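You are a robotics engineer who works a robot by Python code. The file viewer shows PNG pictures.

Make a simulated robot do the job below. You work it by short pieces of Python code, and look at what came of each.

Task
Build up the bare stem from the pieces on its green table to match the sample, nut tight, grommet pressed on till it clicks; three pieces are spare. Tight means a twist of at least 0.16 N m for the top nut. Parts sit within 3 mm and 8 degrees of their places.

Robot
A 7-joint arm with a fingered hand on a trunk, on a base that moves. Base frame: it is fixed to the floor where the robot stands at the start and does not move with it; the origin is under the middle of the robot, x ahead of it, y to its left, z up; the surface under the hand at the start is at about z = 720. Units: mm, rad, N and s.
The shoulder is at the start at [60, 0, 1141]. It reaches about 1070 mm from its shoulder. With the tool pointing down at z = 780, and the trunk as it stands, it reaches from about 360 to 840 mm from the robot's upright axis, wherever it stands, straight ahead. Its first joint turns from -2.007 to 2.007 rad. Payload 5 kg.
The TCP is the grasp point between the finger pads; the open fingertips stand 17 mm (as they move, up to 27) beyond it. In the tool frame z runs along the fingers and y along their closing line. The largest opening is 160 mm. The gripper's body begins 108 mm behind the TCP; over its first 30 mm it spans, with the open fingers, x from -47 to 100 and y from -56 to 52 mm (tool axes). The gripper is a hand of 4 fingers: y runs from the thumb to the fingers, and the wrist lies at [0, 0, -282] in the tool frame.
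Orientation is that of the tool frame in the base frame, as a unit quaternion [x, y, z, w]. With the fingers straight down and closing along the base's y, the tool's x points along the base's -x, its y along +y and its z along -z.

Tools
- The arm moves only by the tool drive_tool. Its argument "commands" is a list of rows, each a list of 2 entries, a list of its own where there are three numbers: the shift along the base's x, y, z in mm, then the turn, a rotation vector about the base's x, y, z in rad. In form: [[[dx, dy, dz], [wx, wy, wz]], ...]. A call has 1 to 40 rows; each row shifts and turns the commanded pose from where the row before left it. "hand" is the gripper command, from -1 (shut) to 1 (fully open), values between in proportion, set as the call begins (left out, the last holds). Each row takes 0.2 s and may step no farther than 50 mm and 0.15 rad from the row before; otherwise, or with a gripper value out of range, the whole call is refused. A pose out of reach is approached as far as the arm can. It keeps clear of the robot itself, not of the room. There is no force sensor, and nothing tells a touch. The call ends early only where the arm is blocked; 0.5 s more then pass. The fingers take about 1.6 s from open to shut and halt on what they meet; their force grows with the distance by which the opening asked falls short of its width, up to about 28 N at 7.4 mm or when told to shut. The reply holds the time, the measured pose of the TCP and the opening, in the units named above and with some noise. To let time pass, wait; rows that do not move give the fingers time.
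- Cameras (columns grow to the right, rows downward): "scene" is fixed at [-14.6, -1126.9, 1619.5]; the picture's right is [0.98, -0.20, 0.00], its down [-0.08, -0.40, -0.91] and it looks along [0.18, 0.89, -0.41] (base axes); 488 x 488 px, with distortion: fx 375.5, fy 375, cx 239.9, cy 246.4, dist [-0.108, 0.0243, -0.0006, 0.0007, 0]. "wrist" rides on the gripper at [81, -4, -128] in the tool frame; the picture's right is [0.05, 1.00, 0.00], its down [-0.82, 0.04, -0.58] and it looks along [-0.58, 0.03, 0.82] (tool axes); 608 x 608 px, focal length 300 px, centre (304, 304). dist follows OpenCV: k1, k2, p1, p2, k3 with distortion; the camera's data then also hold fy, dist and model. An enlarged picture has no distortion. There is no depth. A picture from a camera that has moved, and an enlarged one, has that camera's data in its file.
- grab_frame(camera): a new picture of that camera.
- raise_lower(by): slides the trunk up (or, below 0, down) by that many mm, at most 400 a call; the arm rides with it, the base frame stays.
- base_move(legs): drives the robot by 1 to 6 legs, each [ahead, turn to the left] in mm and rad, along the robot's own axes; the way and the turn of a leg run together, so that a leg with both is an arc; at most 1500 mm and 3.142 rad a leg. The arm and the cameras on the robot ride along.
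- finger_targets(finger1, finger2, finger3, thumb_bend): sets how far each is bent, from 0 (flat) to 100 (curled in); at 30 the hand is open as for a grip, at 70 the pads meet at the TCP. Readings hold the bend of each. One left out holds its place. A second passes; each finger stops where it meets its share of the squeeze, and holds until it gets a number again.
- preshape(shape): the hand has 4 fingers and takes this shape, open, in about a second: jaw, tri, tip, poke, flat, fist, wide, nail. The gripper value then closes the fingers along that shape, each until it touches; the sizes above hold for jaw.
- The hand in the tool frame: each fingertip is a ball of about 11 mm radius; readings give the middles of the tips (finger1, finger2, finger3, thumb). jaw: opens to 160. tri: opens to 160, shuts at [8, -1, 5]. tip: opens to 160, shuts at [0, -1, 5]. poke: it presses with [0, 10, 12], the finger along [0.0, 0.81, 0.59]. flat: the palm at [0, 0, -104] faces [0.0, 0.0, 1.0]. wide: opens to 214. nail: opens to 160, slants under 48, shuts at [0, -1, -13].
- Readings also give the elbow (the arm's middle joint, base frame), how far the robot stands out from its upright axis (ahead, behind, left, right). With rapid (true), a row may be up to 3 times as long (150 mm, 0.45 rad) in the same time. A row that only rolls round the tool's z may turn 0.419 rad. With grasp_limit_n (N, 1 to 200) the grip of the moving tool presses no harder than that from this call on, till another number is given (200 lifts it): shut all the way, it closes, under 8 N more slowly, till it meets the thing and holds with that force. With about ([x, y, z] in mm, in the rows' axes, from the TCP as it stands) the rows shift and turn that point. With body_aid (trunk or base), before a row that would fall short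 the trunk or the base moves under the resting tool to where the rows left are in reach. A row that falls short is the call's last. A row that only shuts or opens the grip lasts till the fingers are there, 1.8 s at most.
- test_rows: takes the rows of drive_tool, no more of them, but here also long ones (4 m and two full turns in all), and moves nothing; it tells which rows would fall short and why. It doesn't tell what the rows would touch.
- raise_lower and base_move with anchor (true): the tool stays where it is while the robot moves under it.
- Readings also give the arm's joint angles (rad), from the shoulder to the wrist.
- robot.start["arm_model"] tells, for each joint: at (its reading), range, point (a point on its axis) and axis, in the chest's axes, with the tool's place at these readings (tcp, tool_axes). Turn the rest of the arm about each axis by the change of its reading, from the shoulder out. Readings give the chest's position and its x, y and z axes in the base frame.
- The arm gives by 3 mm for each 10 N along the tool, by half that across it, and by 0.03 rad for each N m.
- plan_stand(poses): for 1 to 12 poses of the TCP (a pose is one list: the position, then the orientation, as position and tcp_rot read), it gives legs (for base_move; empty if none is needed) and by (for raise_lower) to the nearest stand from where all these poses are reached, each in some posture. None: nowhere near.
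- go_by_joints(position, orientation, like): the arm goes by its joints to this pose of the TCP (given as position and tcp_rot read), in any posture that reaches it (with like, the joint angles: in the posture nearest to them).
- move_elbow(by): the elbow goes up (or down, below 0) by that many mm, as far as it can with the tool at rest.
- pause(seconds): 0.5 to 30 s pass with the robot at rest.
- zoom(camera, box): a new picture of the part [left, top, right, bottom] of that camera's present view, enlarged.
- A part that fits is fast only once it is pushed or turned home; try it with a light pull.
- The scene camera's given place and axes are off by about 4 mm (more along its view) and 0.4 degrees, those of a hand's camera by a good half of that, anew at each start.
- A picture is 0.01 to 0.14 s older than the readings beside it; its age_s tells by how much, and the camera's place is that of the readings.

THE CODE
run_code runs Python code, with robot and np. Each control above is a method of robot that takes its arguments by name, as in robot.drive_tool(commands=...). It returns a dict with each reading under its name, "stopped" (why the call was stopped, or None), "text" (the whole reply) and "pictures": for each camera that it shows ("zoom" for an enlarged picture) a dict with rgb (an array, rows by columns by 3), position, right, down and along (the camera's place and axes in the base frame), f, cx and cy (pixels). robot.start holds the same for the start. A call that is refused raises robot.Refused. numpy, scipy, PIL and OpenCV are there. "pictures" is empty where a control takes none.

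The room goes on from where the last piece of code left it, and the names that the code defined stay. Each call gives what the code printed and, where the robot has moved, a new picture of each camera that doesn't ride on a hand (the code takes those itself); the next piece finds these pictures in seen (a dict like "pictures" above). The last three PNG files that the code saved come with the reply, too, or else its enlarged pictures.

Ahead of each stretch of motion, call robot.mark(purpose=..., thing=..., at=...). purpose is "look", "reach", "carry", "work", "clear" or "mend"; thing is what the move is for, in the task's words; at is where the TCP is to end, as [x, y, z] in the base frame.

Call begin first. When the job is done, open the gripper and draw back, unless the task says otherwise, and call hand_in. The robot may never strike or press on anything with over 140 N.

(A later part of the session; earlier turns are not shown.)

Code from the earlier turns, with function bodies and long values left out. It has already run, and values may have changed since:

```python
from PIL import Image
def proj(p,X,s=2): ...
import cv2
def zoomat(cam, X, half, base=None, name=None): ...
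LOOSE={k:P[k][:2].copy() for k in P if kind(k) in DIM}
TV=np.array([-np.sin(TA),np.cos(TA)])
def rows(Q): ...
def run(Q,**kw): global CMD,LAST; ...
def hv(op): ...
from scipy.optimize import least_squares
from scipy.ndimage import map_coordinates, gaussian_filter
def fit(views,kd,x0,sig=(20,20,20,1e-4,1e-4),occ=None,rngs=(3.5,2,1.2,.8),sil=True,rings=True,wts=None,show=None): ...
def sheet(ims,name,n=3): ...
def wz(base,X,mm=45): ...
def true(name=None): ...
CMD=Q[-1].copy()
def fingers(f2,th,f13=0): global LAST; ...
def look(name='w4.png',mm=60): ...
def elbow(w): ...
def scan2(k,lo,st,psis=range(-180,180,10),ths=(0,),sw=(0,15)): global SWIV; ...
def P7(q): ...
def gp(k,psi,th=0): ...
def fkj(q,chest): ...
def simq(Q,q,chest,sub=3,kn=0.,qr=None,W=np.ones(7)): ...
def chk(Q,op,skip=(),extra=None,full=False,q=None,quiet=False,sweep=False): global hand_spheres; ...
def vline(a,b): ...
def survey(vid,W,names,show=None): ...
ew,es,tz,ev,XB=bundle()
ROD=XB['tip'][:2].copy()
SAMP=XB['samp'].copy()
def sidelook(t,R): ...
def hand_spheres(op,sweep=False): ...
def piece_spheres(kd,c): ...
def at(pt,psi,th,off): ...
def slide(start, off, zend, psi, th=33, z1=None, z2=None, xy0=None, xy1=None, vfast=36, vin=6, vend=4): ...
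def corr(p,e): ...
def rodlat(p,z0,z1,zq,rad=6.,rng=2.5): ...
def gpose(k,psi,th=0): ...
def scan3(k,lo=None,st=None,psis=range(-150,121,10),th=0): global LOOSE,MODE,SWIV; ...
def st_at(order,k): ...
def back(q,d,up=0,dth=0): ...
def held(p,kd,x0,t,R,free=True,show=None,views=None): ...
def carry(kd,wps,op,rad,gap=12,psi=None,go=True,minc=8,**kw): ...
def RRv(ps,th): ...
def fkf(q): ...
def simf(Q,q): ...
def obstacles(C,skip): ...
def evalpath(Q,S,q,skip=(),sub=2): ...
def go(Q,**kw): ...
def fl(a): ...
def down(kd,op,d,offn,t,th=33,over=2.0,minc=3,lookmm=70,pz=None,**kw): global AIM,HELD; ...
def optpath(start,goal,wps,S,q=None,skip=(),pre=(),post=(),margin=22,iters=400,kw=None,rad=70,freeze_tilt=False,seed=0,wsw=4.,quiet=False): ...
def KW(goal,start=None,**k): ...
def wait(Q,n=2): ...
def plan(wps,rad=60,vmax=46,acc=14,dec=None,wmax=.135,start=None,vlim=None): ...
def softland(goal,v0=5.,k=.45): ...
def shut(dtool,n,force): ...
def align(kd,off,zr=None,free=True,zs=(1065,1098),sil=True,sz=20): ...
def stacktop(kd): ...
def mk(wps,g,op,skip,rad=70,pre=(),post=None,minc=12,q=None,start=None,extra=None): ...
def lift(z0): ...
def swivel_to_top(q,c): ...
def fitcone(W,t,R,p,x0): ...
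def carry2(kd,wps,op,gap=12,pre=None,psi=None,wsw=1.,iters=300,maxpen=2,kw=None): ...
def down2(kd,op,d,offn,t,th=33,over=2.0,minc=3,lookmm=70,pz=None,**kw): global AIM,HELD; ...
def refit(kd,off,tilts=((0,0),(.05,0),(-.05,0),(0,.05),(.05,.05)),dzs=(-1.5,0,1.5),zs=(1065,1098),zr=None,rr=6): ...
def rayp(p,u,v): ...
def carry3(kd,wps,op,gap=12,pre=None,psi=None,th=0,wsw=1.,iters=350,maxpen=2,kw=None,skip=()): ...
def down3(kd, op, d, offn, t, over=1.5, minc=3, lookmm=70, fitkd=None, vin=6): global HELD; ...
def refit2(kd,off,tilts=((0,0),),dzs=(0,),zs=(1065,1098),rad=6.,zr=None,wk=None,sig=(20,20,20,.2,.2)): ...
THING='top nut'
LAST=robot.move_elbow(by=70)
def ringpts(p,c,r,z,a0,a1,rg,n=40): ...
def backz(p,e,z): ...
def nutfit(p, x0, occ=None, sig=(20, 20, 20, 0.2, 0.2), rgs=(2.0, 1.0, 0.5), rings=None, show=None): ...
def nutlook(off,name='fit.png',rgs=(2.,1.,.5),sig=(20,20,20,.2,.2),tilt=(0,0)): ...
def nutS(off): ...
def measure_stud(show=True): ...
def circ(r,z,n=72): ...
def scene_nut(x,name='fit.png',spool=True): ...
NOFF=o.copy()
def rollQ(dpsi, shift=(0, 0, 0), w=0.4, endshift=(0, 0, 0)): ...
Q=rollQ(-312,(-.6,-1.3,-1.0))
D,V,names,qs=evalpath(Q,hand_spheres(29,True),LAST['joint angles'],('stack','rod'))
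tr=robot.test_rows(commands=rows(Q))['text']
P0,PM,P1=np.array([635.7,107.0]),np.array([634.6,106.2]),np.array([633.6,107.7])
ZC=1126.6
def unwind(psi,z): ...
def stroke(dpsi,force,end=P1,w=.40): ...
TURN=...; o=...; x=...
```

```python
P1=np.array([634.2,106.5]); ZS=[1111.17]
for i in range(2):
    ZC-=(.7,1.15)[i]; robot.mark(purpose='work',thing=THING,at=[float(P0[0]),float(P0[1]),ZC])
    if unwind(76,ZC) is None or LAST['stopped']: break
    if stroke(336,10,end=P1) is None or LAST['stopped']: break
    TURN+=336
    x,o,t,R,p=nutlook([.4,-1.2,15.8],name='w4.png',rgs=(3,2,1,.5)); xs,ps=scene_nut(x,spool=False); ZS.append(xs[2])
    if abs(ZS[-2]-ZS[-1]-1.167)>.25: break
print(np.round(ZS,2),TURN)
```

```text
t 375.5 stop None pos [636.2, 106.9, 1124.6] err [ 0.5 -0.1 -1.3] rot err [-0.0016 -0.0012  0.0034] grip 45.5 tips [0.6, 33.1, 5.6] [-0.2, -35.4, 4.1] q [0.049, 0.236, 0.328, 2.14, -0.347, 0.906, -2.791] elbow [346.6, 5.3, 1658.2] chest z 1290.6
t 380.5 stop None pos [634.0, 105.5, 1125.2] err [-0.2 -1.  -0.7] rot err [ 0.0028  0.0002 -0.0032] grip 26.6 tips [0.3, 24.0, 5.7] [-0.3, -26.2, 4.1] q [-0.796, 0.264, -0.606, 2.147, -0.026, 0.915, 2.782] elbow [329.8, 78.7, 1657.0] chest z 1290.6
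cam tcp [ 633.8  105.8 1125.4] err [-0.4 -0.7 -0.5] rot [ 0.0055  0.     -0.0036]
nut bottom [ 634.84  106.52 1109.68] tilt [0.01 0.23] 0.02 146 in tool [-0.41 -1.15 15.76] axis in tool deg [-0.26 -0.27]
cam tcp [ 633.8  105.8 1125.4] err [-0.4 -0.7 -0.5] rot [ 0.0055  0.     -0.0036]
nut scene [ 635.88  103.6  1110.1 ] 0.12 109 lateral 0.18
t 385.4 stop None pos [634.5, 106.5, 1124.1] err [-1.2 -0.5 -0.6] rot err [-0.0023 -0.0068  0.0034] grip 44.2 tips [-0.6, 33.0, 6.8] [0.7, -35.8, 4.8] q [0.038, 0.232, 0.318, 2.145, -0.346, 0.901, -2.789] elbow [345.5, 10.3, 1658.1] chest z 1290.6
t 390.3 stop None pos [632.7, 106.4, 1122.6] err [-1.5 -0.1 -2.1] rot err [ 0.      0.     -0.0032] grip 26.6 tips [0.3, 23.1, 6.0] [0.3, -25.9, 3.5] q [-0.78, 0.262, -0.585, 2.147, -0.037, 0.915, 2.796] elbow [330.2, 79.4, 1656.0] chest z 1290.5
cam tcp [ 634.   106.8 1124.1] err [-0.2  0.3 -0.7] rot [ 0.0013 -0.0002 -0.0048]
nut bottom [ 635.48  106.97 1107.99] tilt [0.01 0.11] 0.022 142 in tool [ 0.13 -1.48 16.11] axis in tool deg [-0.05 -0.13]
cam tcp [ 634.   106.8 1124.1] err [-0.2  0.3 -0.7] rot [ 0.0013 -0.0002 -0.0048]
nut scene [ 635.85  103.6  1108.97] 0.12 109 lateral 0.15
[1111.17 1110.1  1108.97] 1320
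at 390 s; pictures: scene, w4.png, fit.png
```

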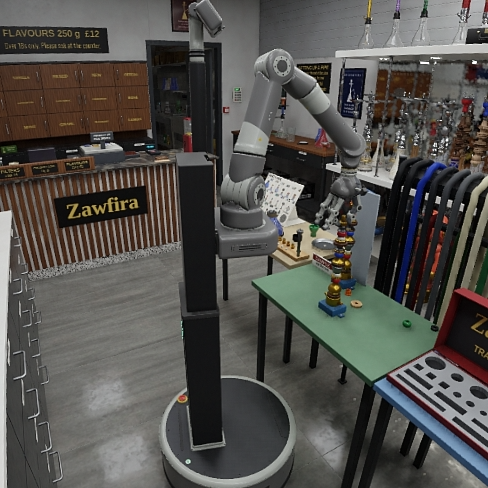

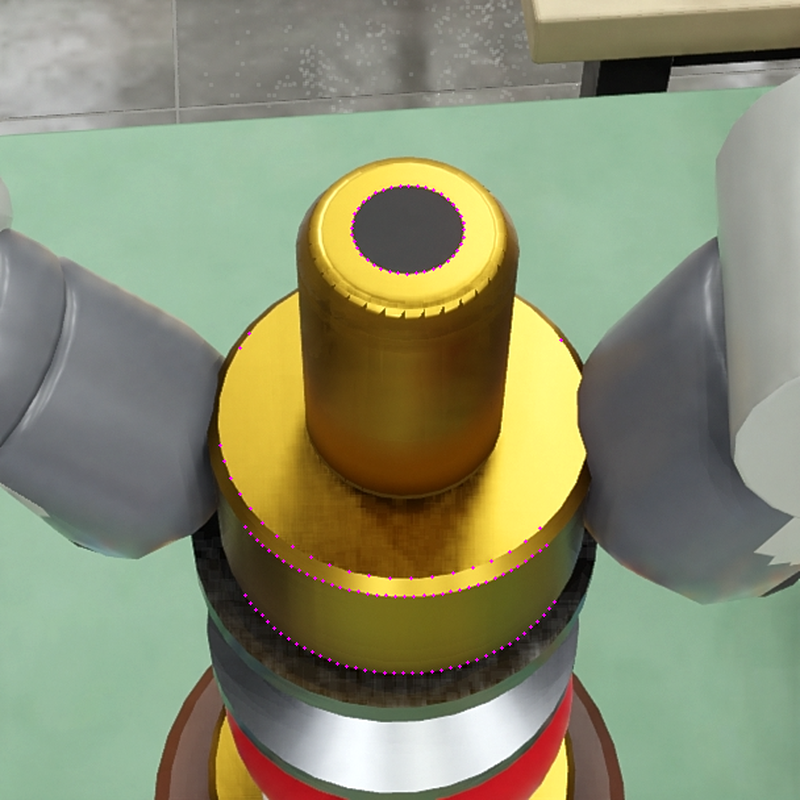

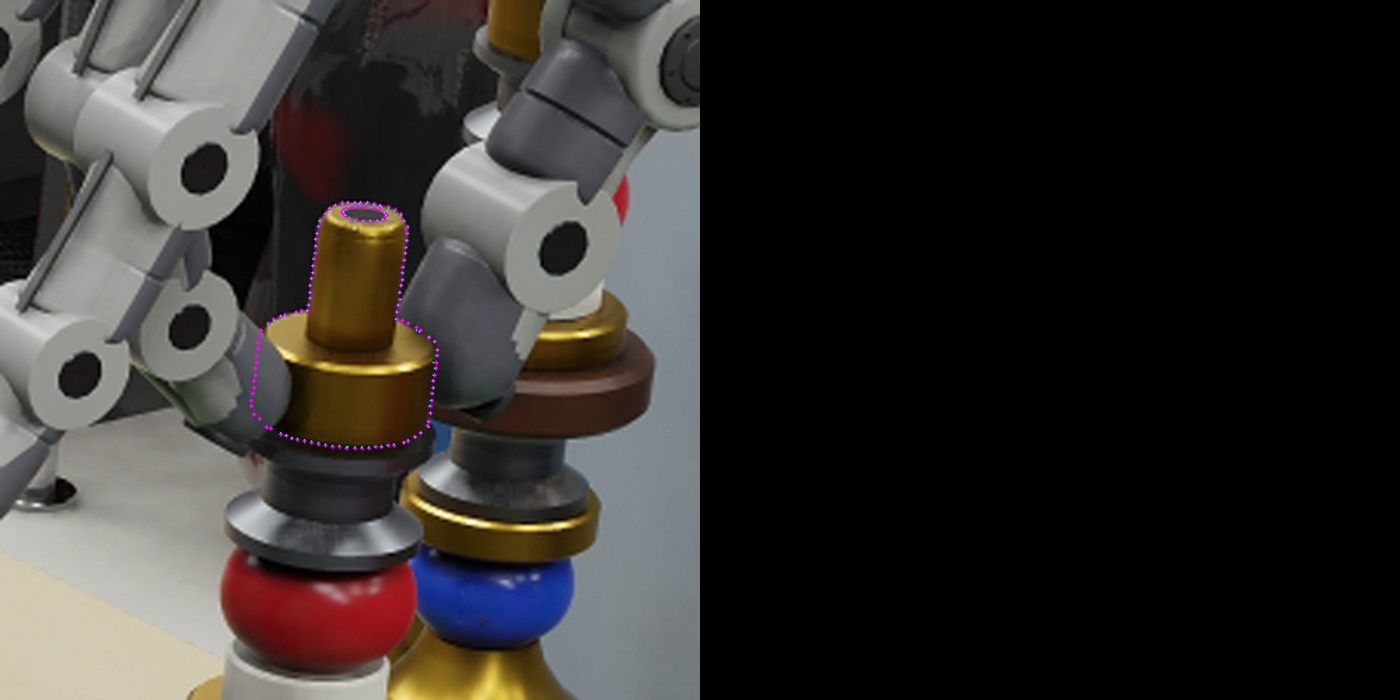

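```python
ZC-=1.0; robot.mark(purpose='work',thing=THING,at=[float(P0[0]),float(P0[1]),ZC])
unwind(76,ZC); stroke(336,10,end=P1); TURN+=336
x,o,t,R,p=nutlook([.2,-1.3,16.2],name='w4.png',rgs=(3,2,1,.5)); xs,ps=scene_nut(x,spool=False); ZS.append(xs[2]); print(np.round(ZS,2))
ZC-=.4; unwind(76,ZC)
x,o,t,R,p=nutlook([.4,-1.,16.2],name='w4.png',rgs=(3,2,1,.5)); xs,ps=scene_nut(x,spool=True)
pt=zoomat('scene',[*ROD,1108],6,name='h.png')
```

```text
t 395.1 stop None pos [634.5, 105.1, 1122.3] err [-1.2 -1.9 -1.4] rot err [ 0.0037 -0.0047  0.0005] grip 44.3 tips [-0.1, 33.5, 6.3] [-0.3, -36.7, 3.6] q [0.007, 0.232, 0.281, 2.147, -0.326, 0.895, -2.805] elbow [347.6, 7.1, 1660.3] chest z 1290.9
t 400.0 stop None pos [633.6, 106.8, 1123.6] err [-0.6  0.3 -0.1] rot err [ 0.0054  0.0033 -0.0032] grip 27.0 tips [0.7, 22.7, 6.0] [0.0, -26.1, 4.0] q [-0.806, 0.271, -0.618, 2.145, -0.016, 0.92, 2.773] elbow [329.0, 83.6, 1653.5] chest z 1290.7
cam tcp [ 634.5  105.2 1124.3] err [ 0.3 -1.3  0.5] rot [ 0.0031  0.0029 -0.0079]
nut bottom [ 636.04  104.66 1107.92] tilt [-0.11  0.14] 0.019 144 in tool [ 0.85 -1.42 16.37] axis in tool deg [-0.28 -0.02]
cam tcp [ 634.5  105.2 1124.3] err [ 0.3 -1.3  0.5] rot [ 0.0031  0.0029 -0.0079]
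nut scene [ 635.81  103.6  1108.58] 0.13 106 lateral 0.11
[1111.17 1110.1  1108.97 1108.58]
t 404.9 stop None pos [636.2, 105.7, 1122.8] err [ 0.5 -1.3 -0.5] rot err [ 0.0009 -0.0044  0.0018] grip 45.4 tips [-0.2, 33.5, 7.6] [-0.3, -34.9, 4.1] q [0.051, 0.239, 0.33, 2.142, -0.347, 0.901, -2.787] elbow [349.7, 6.1, 1659.2] chest z 1290.7
cam tcp [ 635.7  107.1 1123.3] err [-0.   0.1 -0.1] rot [ 0.0017 -0.0015  0.0007]
nut bottom [ 635.74  106.32 1107.34] tilt [0.13 0.13] 0.018 160 in tool [ 0.75 -0.25 15.91] axis in tool deg [-0.02 -0.22]
cam tcp [ 635.7  107.1 1123.3] err [-0.   0.1 -0.1] rot [ 0.0017 -0.0015  0.0007]
nut scene [ 635.84  103.6  1108.58] 0.15 128 lateral 0.14
spool top scene [ 635.59  103.57 1107.45] 0.09 95 lateral -0.07
at 405 s; pictures: scene, w4.png, fit.png, h.png
```

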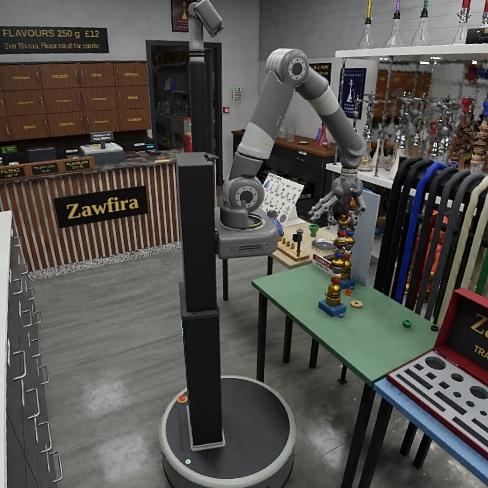

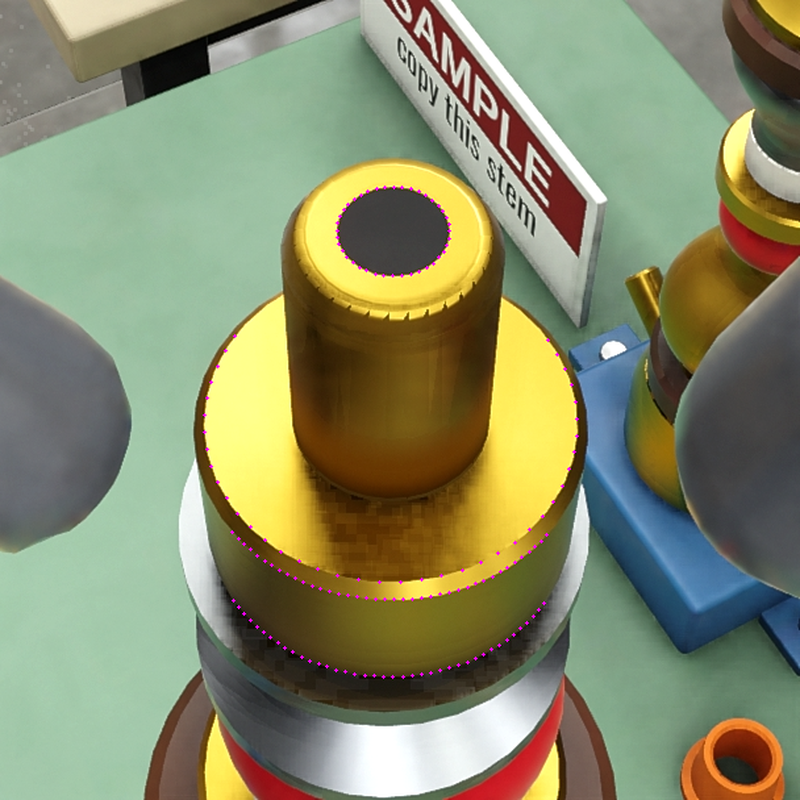

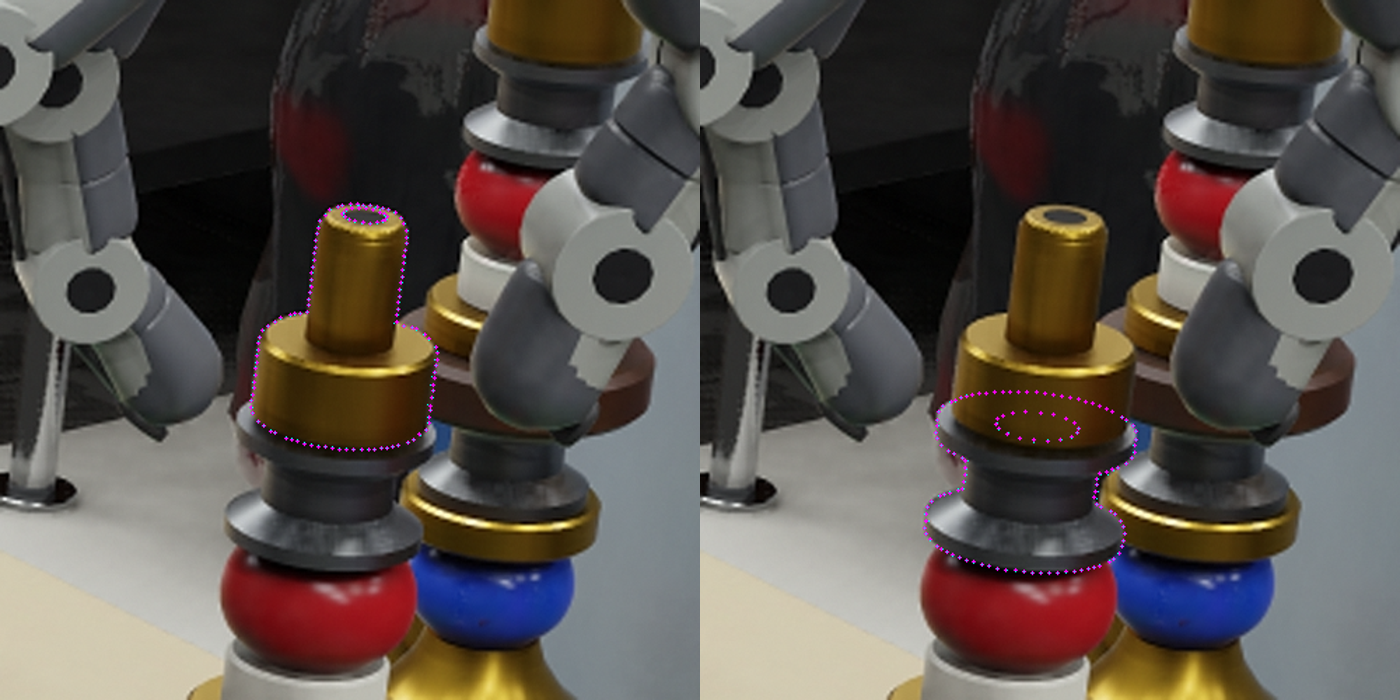

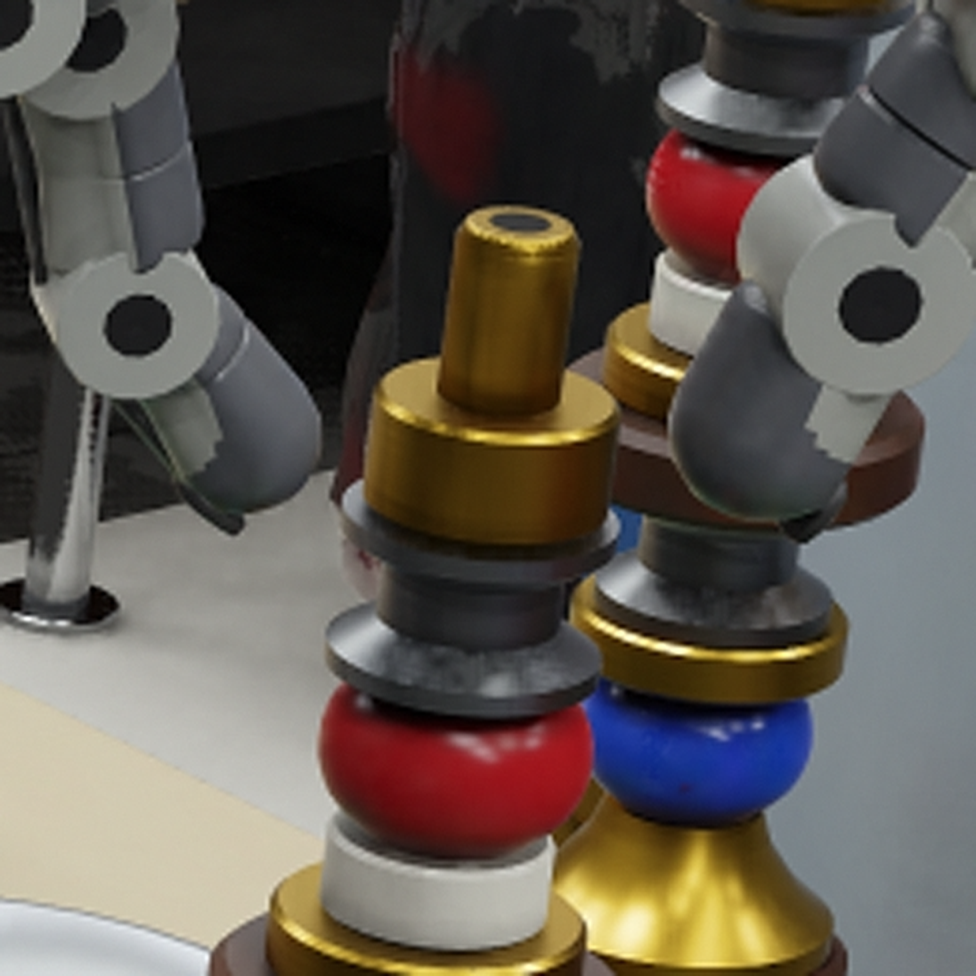

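```python
print(SAMP)
ps2=corr(zoomat('scene',[*SAMP[:2],1118],11),es); show=[]
tp=[t+R@np.array(a) for a in LAST['fingertips']]
xa,e1,m1=fit([ps2],'spool',np.r_[SAMP[:2],1084,0,0],sig=(3,.1,4,1e-4,1e-4),rngs=(3,2,1.2,.6),show=show)
xb,e2,m2=fit([ps2],'nut',np.r_[xa[:2],xa[2]+22.5,0,0],sig=(.3,.1,4,1e-4,1e-4),rngs=(2,1.2,.6),show=show)
print('sample spool top',round(xa[2]+22,2),e1,'nut bottom',round(xb[2],2),e2,np.round(xa[:2],1))
sheet([np.array(Image.fromarray(a).resize((700,700))) for a in show],'fit.png',2)
A=zoomat('scene',[*ROD,1108],6)['rgb']; B=zoomat('scene',[*SAMP[:2],1107],6)['rgb']
br=lambda a:np.clip(255*(a/255.)**.6,0,255).astype(np.uint8)
sheet([np.array(Image.fromarray(br(a)).resize((800,800),Image.LANCZOS)) for a in (A,B)],'h.png',2)
W,t,R=true(); Image.fromarray(W['rgb'][::-1,::-1]).resize((912,912),Image.LANCZOS).save('w4.png')
```

```text
[ 782.18968591  303.02288856 1148.17461712]
sample spool top 1107.76 0.08 nut bottom 1108.21 0.11 [781.9 303. ]
cam tcp [ 635.7  107.1 1123.3] err [-0.   0.1 -0.1] rot [ 0.0017 -0.0015  0.0007]
at 405 s; pictures: fit.png, h.png, w4.png
```

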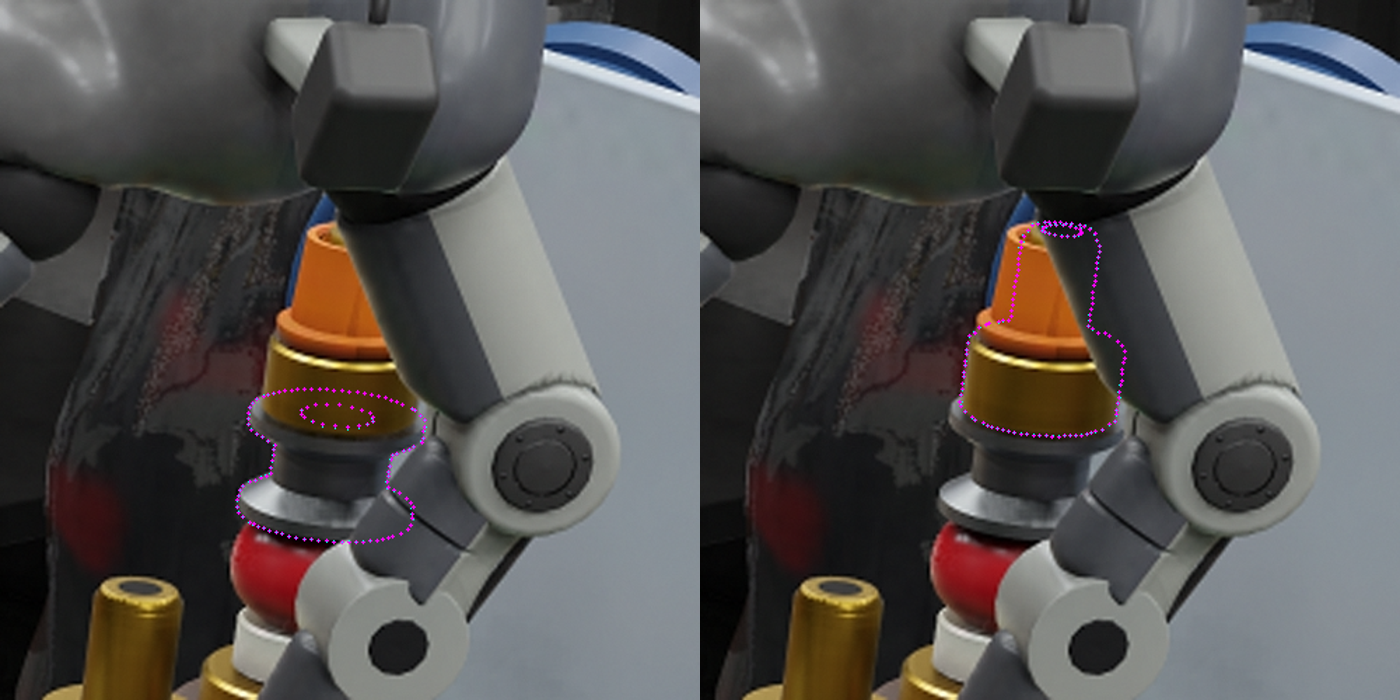

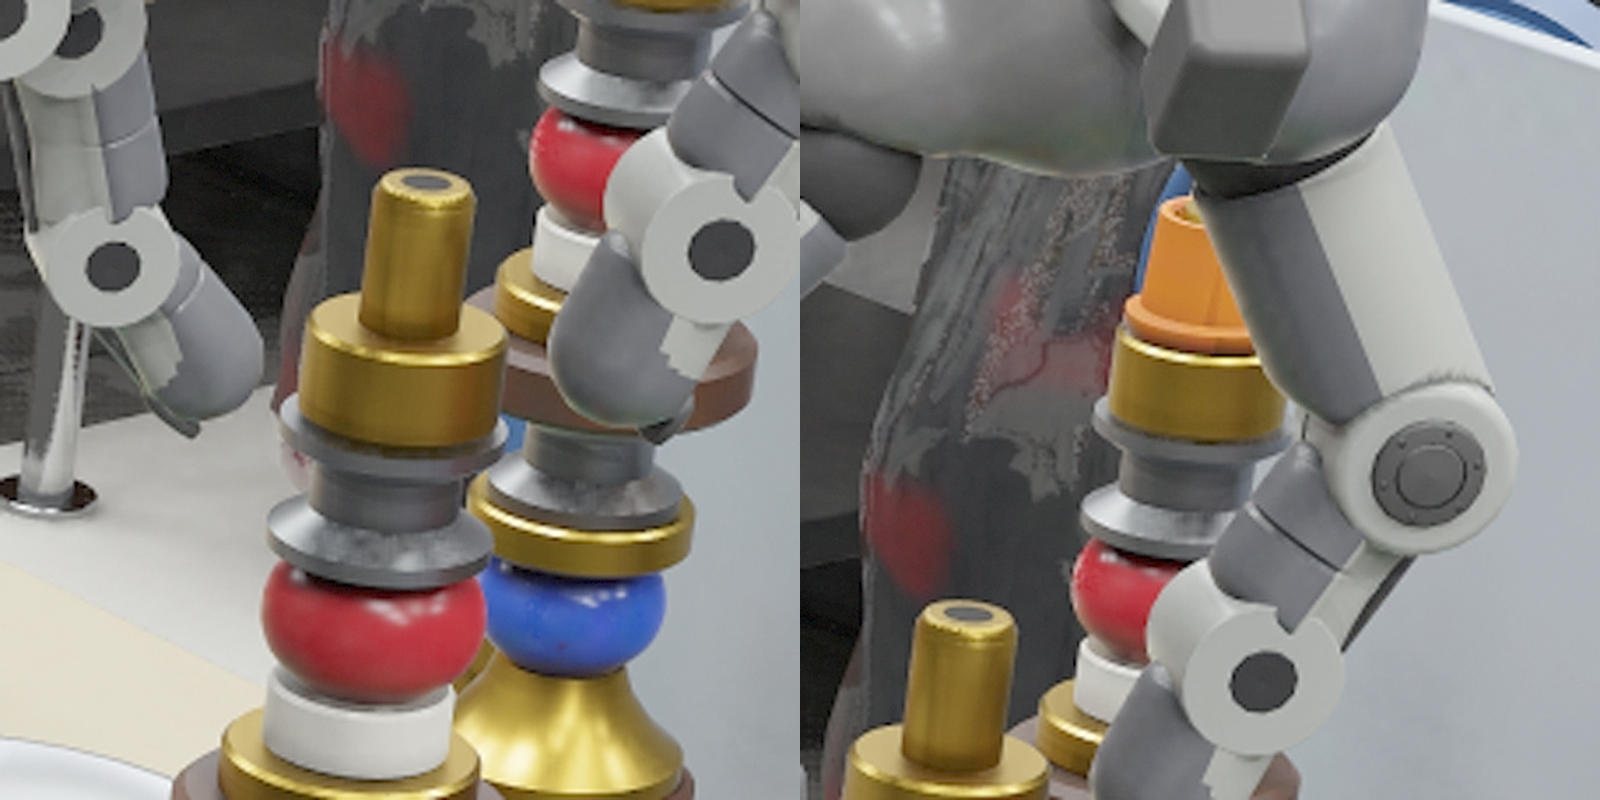

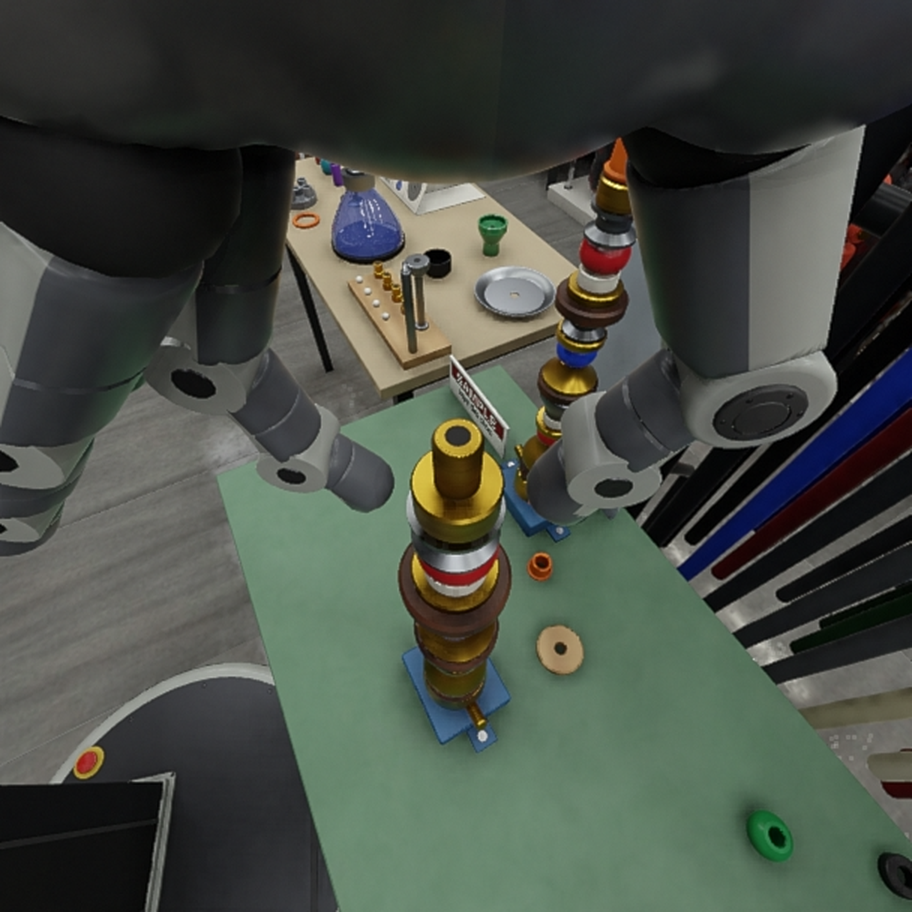

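```python
FEAT={'nut':[635.7,106.3,1147.5],'light':[*LOOSE['light'],732],'grommet':[*LOOSE['grommet'],735],'green':[*LOOSE['green'],735],'black':[*LOOSE['black'],728],'lug':[*(ROD-57*TV),729],'lug2':[*(ROD+57*TV),729],
      'sblue':[*SAMP[:2],983],'sred':[*SAMP[:2],1072],'sign':[733,450,760],'slug':[*(SAMP[:2]-57*TV),729],'corner':None}
def grab(boxes=None):
    W,t,R=true(); out={}
    if boxes is None:
        boxes={}
        for k,X in FEAT.items():
            if X is None: continue
            u,v=proj(W,np.array(X,float),1); hb=24
            if hb<u<608-hb and hb<v<608-hb and (np.array(X)-W['position'])@W['along']>50: boxes[k]=[int(u)-hb,int(v)-hb,int(u)+hb,int(v)+hb]
    for k,b in boxes.items(): out[k]=robot.zoom(camera='wrist',box=b)['pictures']['zoom']
    return W,t,R,boxes,out
def motion(A,B,show='fit.png'):
    W,t,R,boxes,a=A; b=B[4]; J=[];y=[];names=[];ims=[]
    for k in boxes:
        ga,gb=[gaussian_filter(np.sqrt(q[k]['rgb'].astype(np.float32)),(2,2,0)).mean(2) for q in (a,b)]; n=ga.shape[0]; m=n//4
        tm=ga[m:-m,m:-m]; r=cv2.matchTemplate(gb,tm,cv2.TM_CCOEFF_NORMED); _,mx,_,(i,j)=cv2.minMaxLoc(r); ims+=[a[k]['rgb'],b[k]['rgb']]
        if mx<.9 or not(0<i<r.shape[1]-1 and 0<j<r.shape[0]-1): print(k,'bad',round(mx,2)); continue
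        di=.5*(r[j,i-1]-r[j,i+1])/(r[j,i-1]-2*r[j,i]+r[j,i+1]); dj=.5*(r[j-1,i]-r[j+1,i])/(r[j-1,i]-2*r[j,i]+r[j+1,i])
        X=np.array(FEAT[k],float); u0=proj(a[k],X,1); s=W['f']/a[k]['f']; Jk=[]
        for d_ in np.eye(6): Jk.append((proj(a[k],X-(d_[:3]+np.cross(d_[3:]*1e-3,X-t))*.1,1)-u0)/.1*s)
        J.append(np.array(Jk).T); y.append(np.array([i+di-m,j+dj-m])*s); names.append(k)
    J=np.vstack(J); y=np.concatenate(y); s=least_squares(lambda v:J@v-y,np.zeros(6),loss='cauchy',f_scale=.05)
    print('shift mm',np.round(s.x[:3],2),'turn mrad',np.round(s.x[3:],2),'resid px',dict(zip(names,np.round(np.linalg.norm(s.fun.reshape(-1,2),axis=1),2))))
    sheet([np.array(Image.fromarray(q).resize((200,200))) for q in ims],show,6); return s.x
robot.mark(purpose='work',thing=THING,at=fl(CMD))
run(np.array([CMD]*3),hand=-1,grasp_limit_n=10)
Q=np.array([CMD+[0,0,0,-a,0] for a in (0,3,8,14,20,24,25)]); run(Q)
A=grab(); x,o,t,R,p=nutlook([.6,-.6,16],name='w4.png'); xs,ps=scene_nut(x,spool=False)
run(np.array([CMD]*3),hand=hv(44))
B=grab(A[3]); mv=motion(A,B); print('twist N m',round(-mv[5]/30,3))
```

```text
t 406.4 stop None pos [634.9, 106.0, 1121.9] err [-0.8 -1.  -1.4] rot err [ 0.0012 -0.0016 -0.0023] grip 28.1 tips [-0.3, 23.1, 6.2] [0.6, -25.4, 3.8] q [0.051, 0.239, 0.33, 2.145, -0.346, 0.901, -2.782] elbow [345.8, 8.1, 1660.3] chest z 1290.7
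t 408.1 stop None pos [634.9, 105.4, 1123.7] err [-0.8 -1.6  0.4] rot err [0.0036 0.0017 0.0059] grip 27.5 tips [-0.3, 23.1, 6.2] [0.6, -25.4, 3.8] q [-0.002, 0.236, 0.271, 2.142, -0.321, 0.902, -2.379] elbow [347.2, 12.4, 1657.6] chest z 1290.7
cam tcp [ 635.5  106.4 1122.7] err [-0.2 -0.6 -0.7] rot [0.0039 0.0013 0.004 ]
cam tcp [ 635.5  106.4 1122.7] err [-0.2 -0.6 -0.7] rot [0.0039 0.0013 0.004 ]
nut bottom [ 636.61  105.   1106.37] tilt [0.13 0.11] 0.013 140 in tool [ 0.41 -1.74 16.32] axis in tool deg [-0.09  0.03]
cam tcp [ 635.5  106.4 1122.7] err [-0.2 -0.6 -0.7] rot [0.0039 0.0013 0.004 ]
nut scene [ 635.97  103.6  1106.3 ] 0.12 91 lateral 0.25
t 409.8 stop None pos [635.2, 105.5, 1123.5] err [-0.5 -1.5  0.2] rot err [0.0028 0.0035 0.0014] grip 43.4 tips [0.2, 32.2, 7.3] [-0.2, -33.9, 3.7] q [-0.003, 0.236, 0.269, 2.142, -0.321, 0.902, -2.375] elbow [347.2, 12.4, 1657.6] chest z 1290.7
cam tcp [ 636.   106.6 1122.6] err [ 0.3 -0.4 -0.8] rot [ 0.0057 -0.      0.0022]
slug bad 0.48
shift mm [ 0.24  0.14 -0.09] turn mrad [ 0.15 -0.39 -2.88] resid px {'nut': np.float64(0.0), 'light': np.float64(0.0), 'grommet': np.float64(0.33), 'green': np.float64(0.01), 'black': np.float64(0.02), 'lug': np.float64(0.02), 'lug2': np.float64(0.01), 'sblue': np.float64(0.02), 'sred': np.float64(0.01), 'sign': np.float64(0.03)}
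twist N m 0.096
at 410 s; pictures: scene, w4.png, fit.png
```

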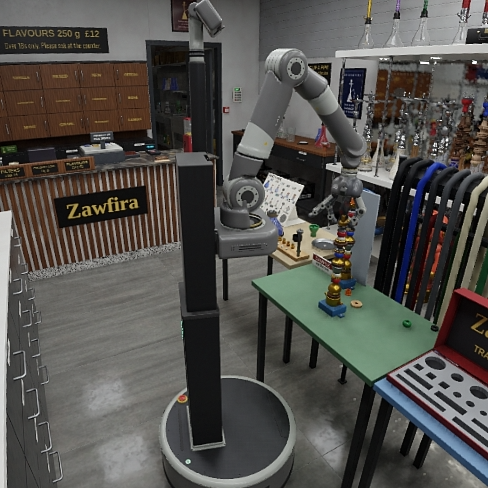

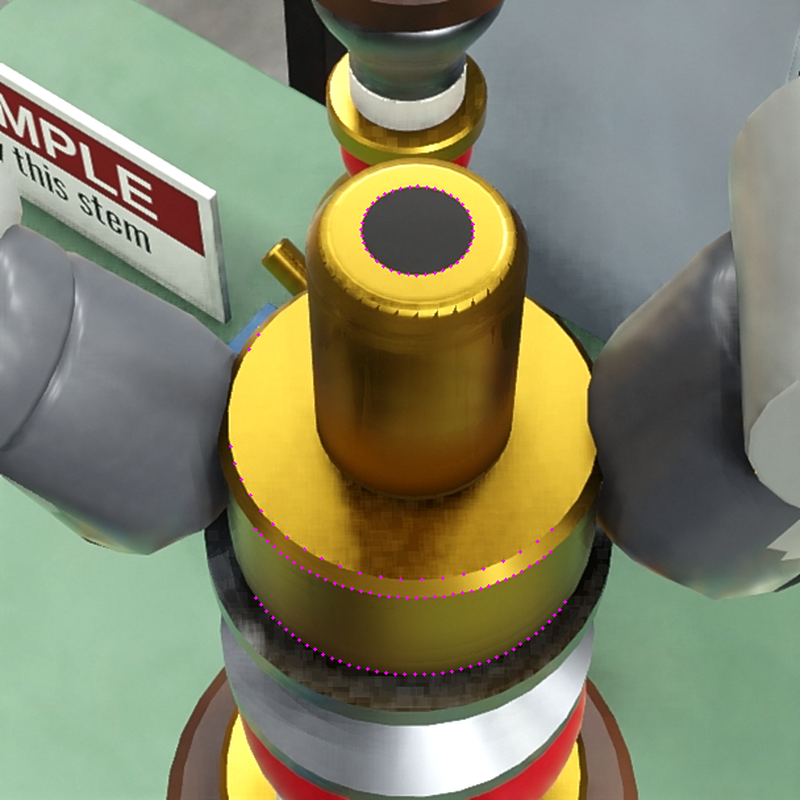

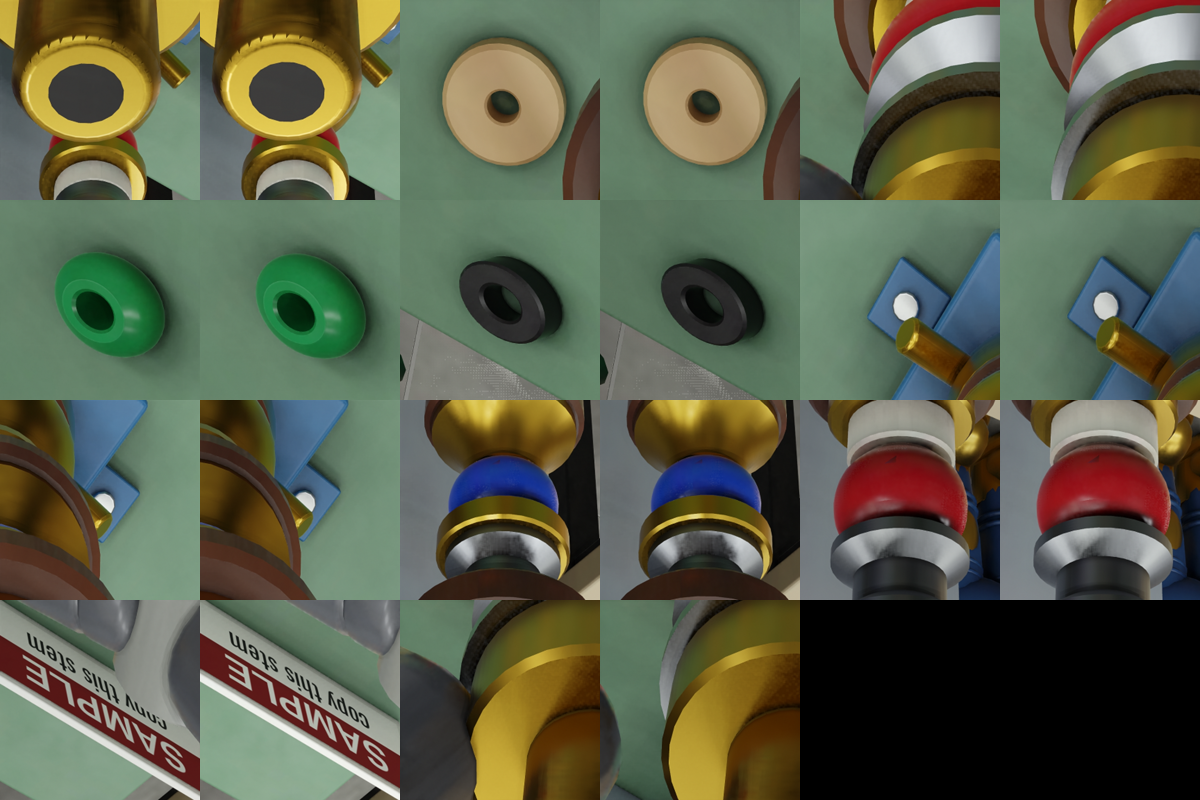

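```python
def nutz(name='h.png'):
    W,t,R=true(); tp=[t+R@np.array(a) for a in LAST['fingertips']]; occ=np.array([[*tp[1],13],[*tp[3],15]]); show=[]
    ps=corr(zoomat('scene',[*ROD,1122],12),es)
    xs,e2,m2=fit([ps],'nut',np.r_[635.85,103.6,1108.3,0,0],sig=(.1,.1,3,1e-4,1e-4),occ=occ,rngs=(1.2,.8,.5),show=show); print('nut z',round(xs[2],2),e2,m2)
    Image.fromarray(show[0]).resize((700,700)).save(name); return xs[2]
nutz()
FEAT.update({'case':[815,-235,745],'slug':None,'grommet':None})
robot.mark(purpose='work',thing=THING,at=[634.8,105.2,float(CMD[2])])
Q=rollQ(-125,(-.7,-1.2,0),w=.27,endshift=(0,-.8,0))
run(wait(Q,2),hand=-1,grasp_limit_n=28); print(LAST['bend'])
A=grab(); x,o,t,R,p=nutlook([.3,-1.,16],name='w4.png',rgs=(3,2,1,.5)); nutz()
run(np.array([CMD]*3),hand=hv(44))
B=grab(A[3]); mv=motion(A,B); print('twist N m',round(-mv[5]/30,3)); nutz()
```

```text
cam tcp [ 636.   106.6 1122.6] err [ 0.3 -0.4 -0.8] rot [ 0.0057 -0.      0.0022]
nut z 1108.57 0.1 128
t 413.5 stop None pos [641.6, 88.1, 1121.9] err [  6.6 -16.9  -1.4] rot err [-0.0092 -0.0056  0.0017] grip 21.4 tips [0.0, 11.6, 3.1] [0.1, -18.2, 0.9] q [-0.305, 0.232, -0.091, 2.142, -0.222, 0.892, -0.309] elbow [342.6, 32.3, 1657.1] chest z 1292.3
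[27.0, 70.0, 27.0, 65.0]
cam tcp [ 642.4   88.5 1121.3] err [  7.4 -16.5  -2.1] rot [-0.0084 -0.0048  0.0018]
cam tcp [ 642.4   88.5 1121.3] err [  7.4 -16.5  -2.1] rot [-0.0084 -0.0048  0.0018]
nut bottom [ 640.58   93.11 1110.97] tilt [3.38 0.54] 0.175 65 in tool [ 5.03 -0.52 10.26] axis in tool deg [-3.93 -0.29]
cam tcp [ 642.4   88.5 1121.3] err [  7.4 -16.5  -2.1] rot [-0.0084 -0.0048  0.0018]
nut z 1108.37 0.12 80
t 415.2 stop None pos [636.2, 103.9, 1124.0] err [ 1.2 -1.1  0.7] rot err [0.0008 0.0044 0.0045] grip 43.8 tips [0.0, 33.0, 5.9] [0.1, -35.6, 4.0] q [-0.316, 0.229, -0.079, 2.142, -0.209, 0.902, -0.3] elbow [341.7, 36.0, 1661.1] chest z 1291.6
cam tcp [ 634.5  103.2 1123.3] err [-0.5 -1.8 -0.1] rot [0.0005 0.0029 0.0005]
nut bad 0.58
light bad 0.69
green bad 0.25
black bad 0.34
lug bad 0.22
lug2 bad 0.57
shift mm [ 0.97 11.39 -8.69] turn mrad [7.1  1.14 2.28] resid px {'case': np.float64(0.0)}
twist N m -0.076
cam tcp [ 634.5  103.2 1123.3] err [-0.5 -1.8 -0.1] rot [0.0005 0.0029 0.0005]
nut z 1108.54 0.12 112
at 415 s; pictures: scene, w4.png, fit.png, h.png
```

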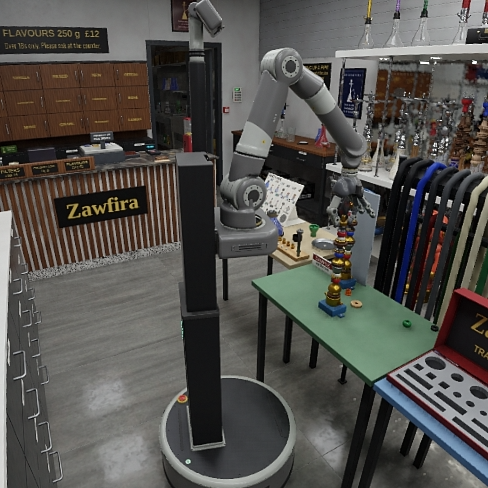

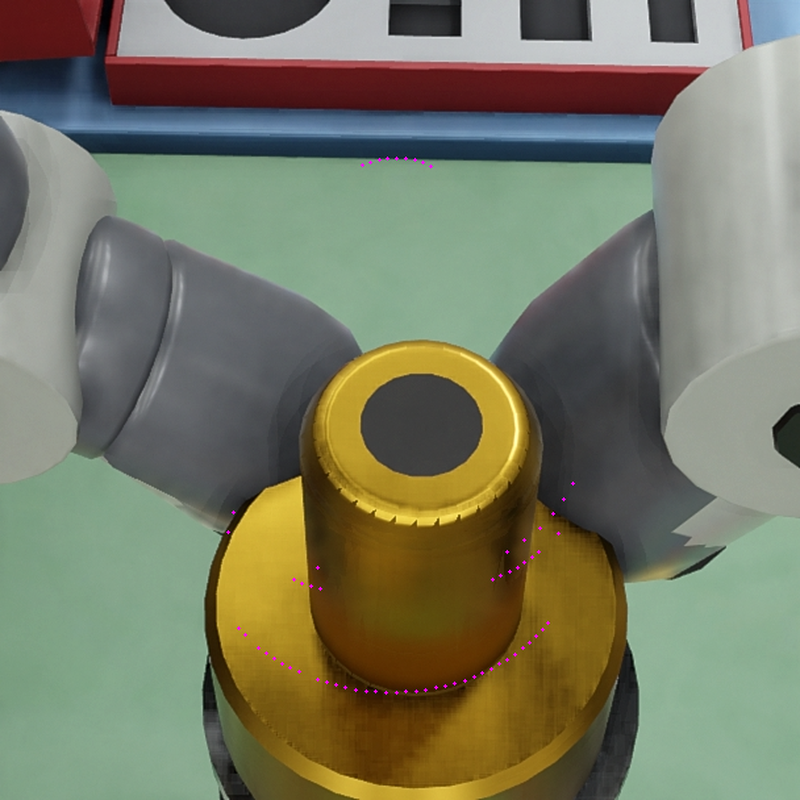

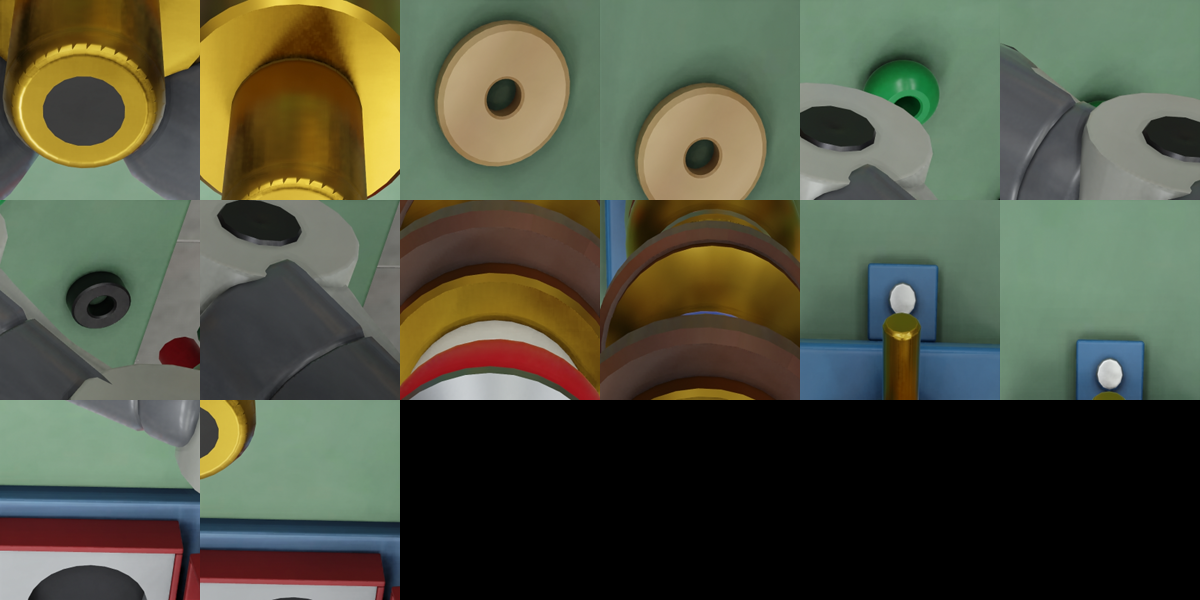

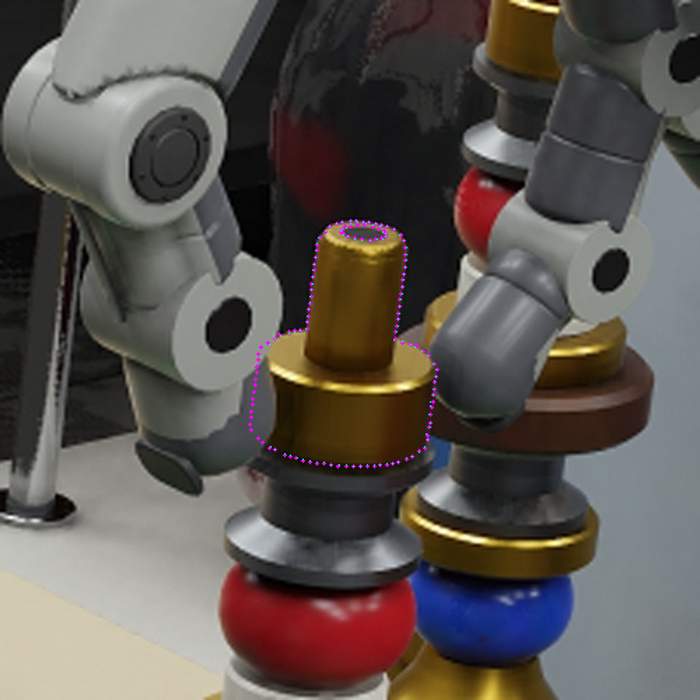

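```python
x,o,t,R,p=nutlook([.3,-1.,16],name='w4.png',rgs=(3,2,1,.5))
xs,ps=scene_nut(x+[0,0,.8,0,0],spool=True)
def polar(name=None):
    W,t,R=true(); c=t+R@o; p=wz(W,c+[0,0,16],20); xx,e,n=nutfit(wz(W,c+[0,0,18],32),np.r_[c,0,0],rgs=(2,1,.5))
    a=np.radians(np.arange(0,360,.25)); r=np.linspace(8.6,14.6,40); X=np.stack([xx[0]+np.outer(r,np.cos(a)),xx[1]+np.outer(r,np.sin(a)),np.full((40,len(a)),xx[2]+16)],-1)
    u=proj(p,X.reshape(-1,3),1)-.5; G=map_coordinates(p['rgb'].astype(float).mean(2),[u[:,1],u[:,0]],order=1).reshape(40,-1)
    p2=wz(W,c+[0,0,40],12); r2=np.linspace(6.2,7.6,20); X=np.stack([xx[0]+np.outer(r2,np.cos(a)),xx[1]+np.outer(r2,np.sin(a)),np.outer(xx[2]+40-np.clip(r2-6,0,9)*.9,np.ones(len(a)))],-1)
    u=proj(p2,X.reshape(-1,3),1)-.5; G2=map_coordinates(p2['rgb'].astype(float).mean(2),[u[:,1],u[:,0]],order=1).reshape(20,-1)
    return G,G2,p,p2
PG0=polar()
hp=lambda G:np.clip(128+6*(G-gaussian_filter(G,(4,14))),0,255).astype(np.uint8)
Image.fromarray(np.vstack([np.repeat(hp(PG0[0]),3,0),np.repeat(hp(PG0[1]),3,0)])).save('h.png')
```

```text
cam tcp [ 634.5  103.2 1123.3] err [-0.5 -1.8 -0.1] rot [0.0005 0.0029 0.0005]
nut bottom [ 633.31  103.17 1106.6 ] tilt [-0.04 -0.16] 0.021 160 in tool [ 0.27 -1.16 16.69] axis in tool deg [ 0.16 -0.3 ]
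cam tcp [ 634.5  103.2 1123.3] err [-0.5 -1.8 -0.1] rot [0.0005 0.0029 0.0005]
nut scene [ 635.84  103.6  1108.5 ] 0.13 113 lateral 0.14
spool top scene [ 635.57  103.57 1107.46] 0.09 91 lateral -0.08
cam tcp [ 634.5  103.2 1123.3] err [-0.5 -1.8 -0.1] rot [0.0005 0.0029 0.0005]
at 415 s; pictures: w4.png, fit.png, h.png
```

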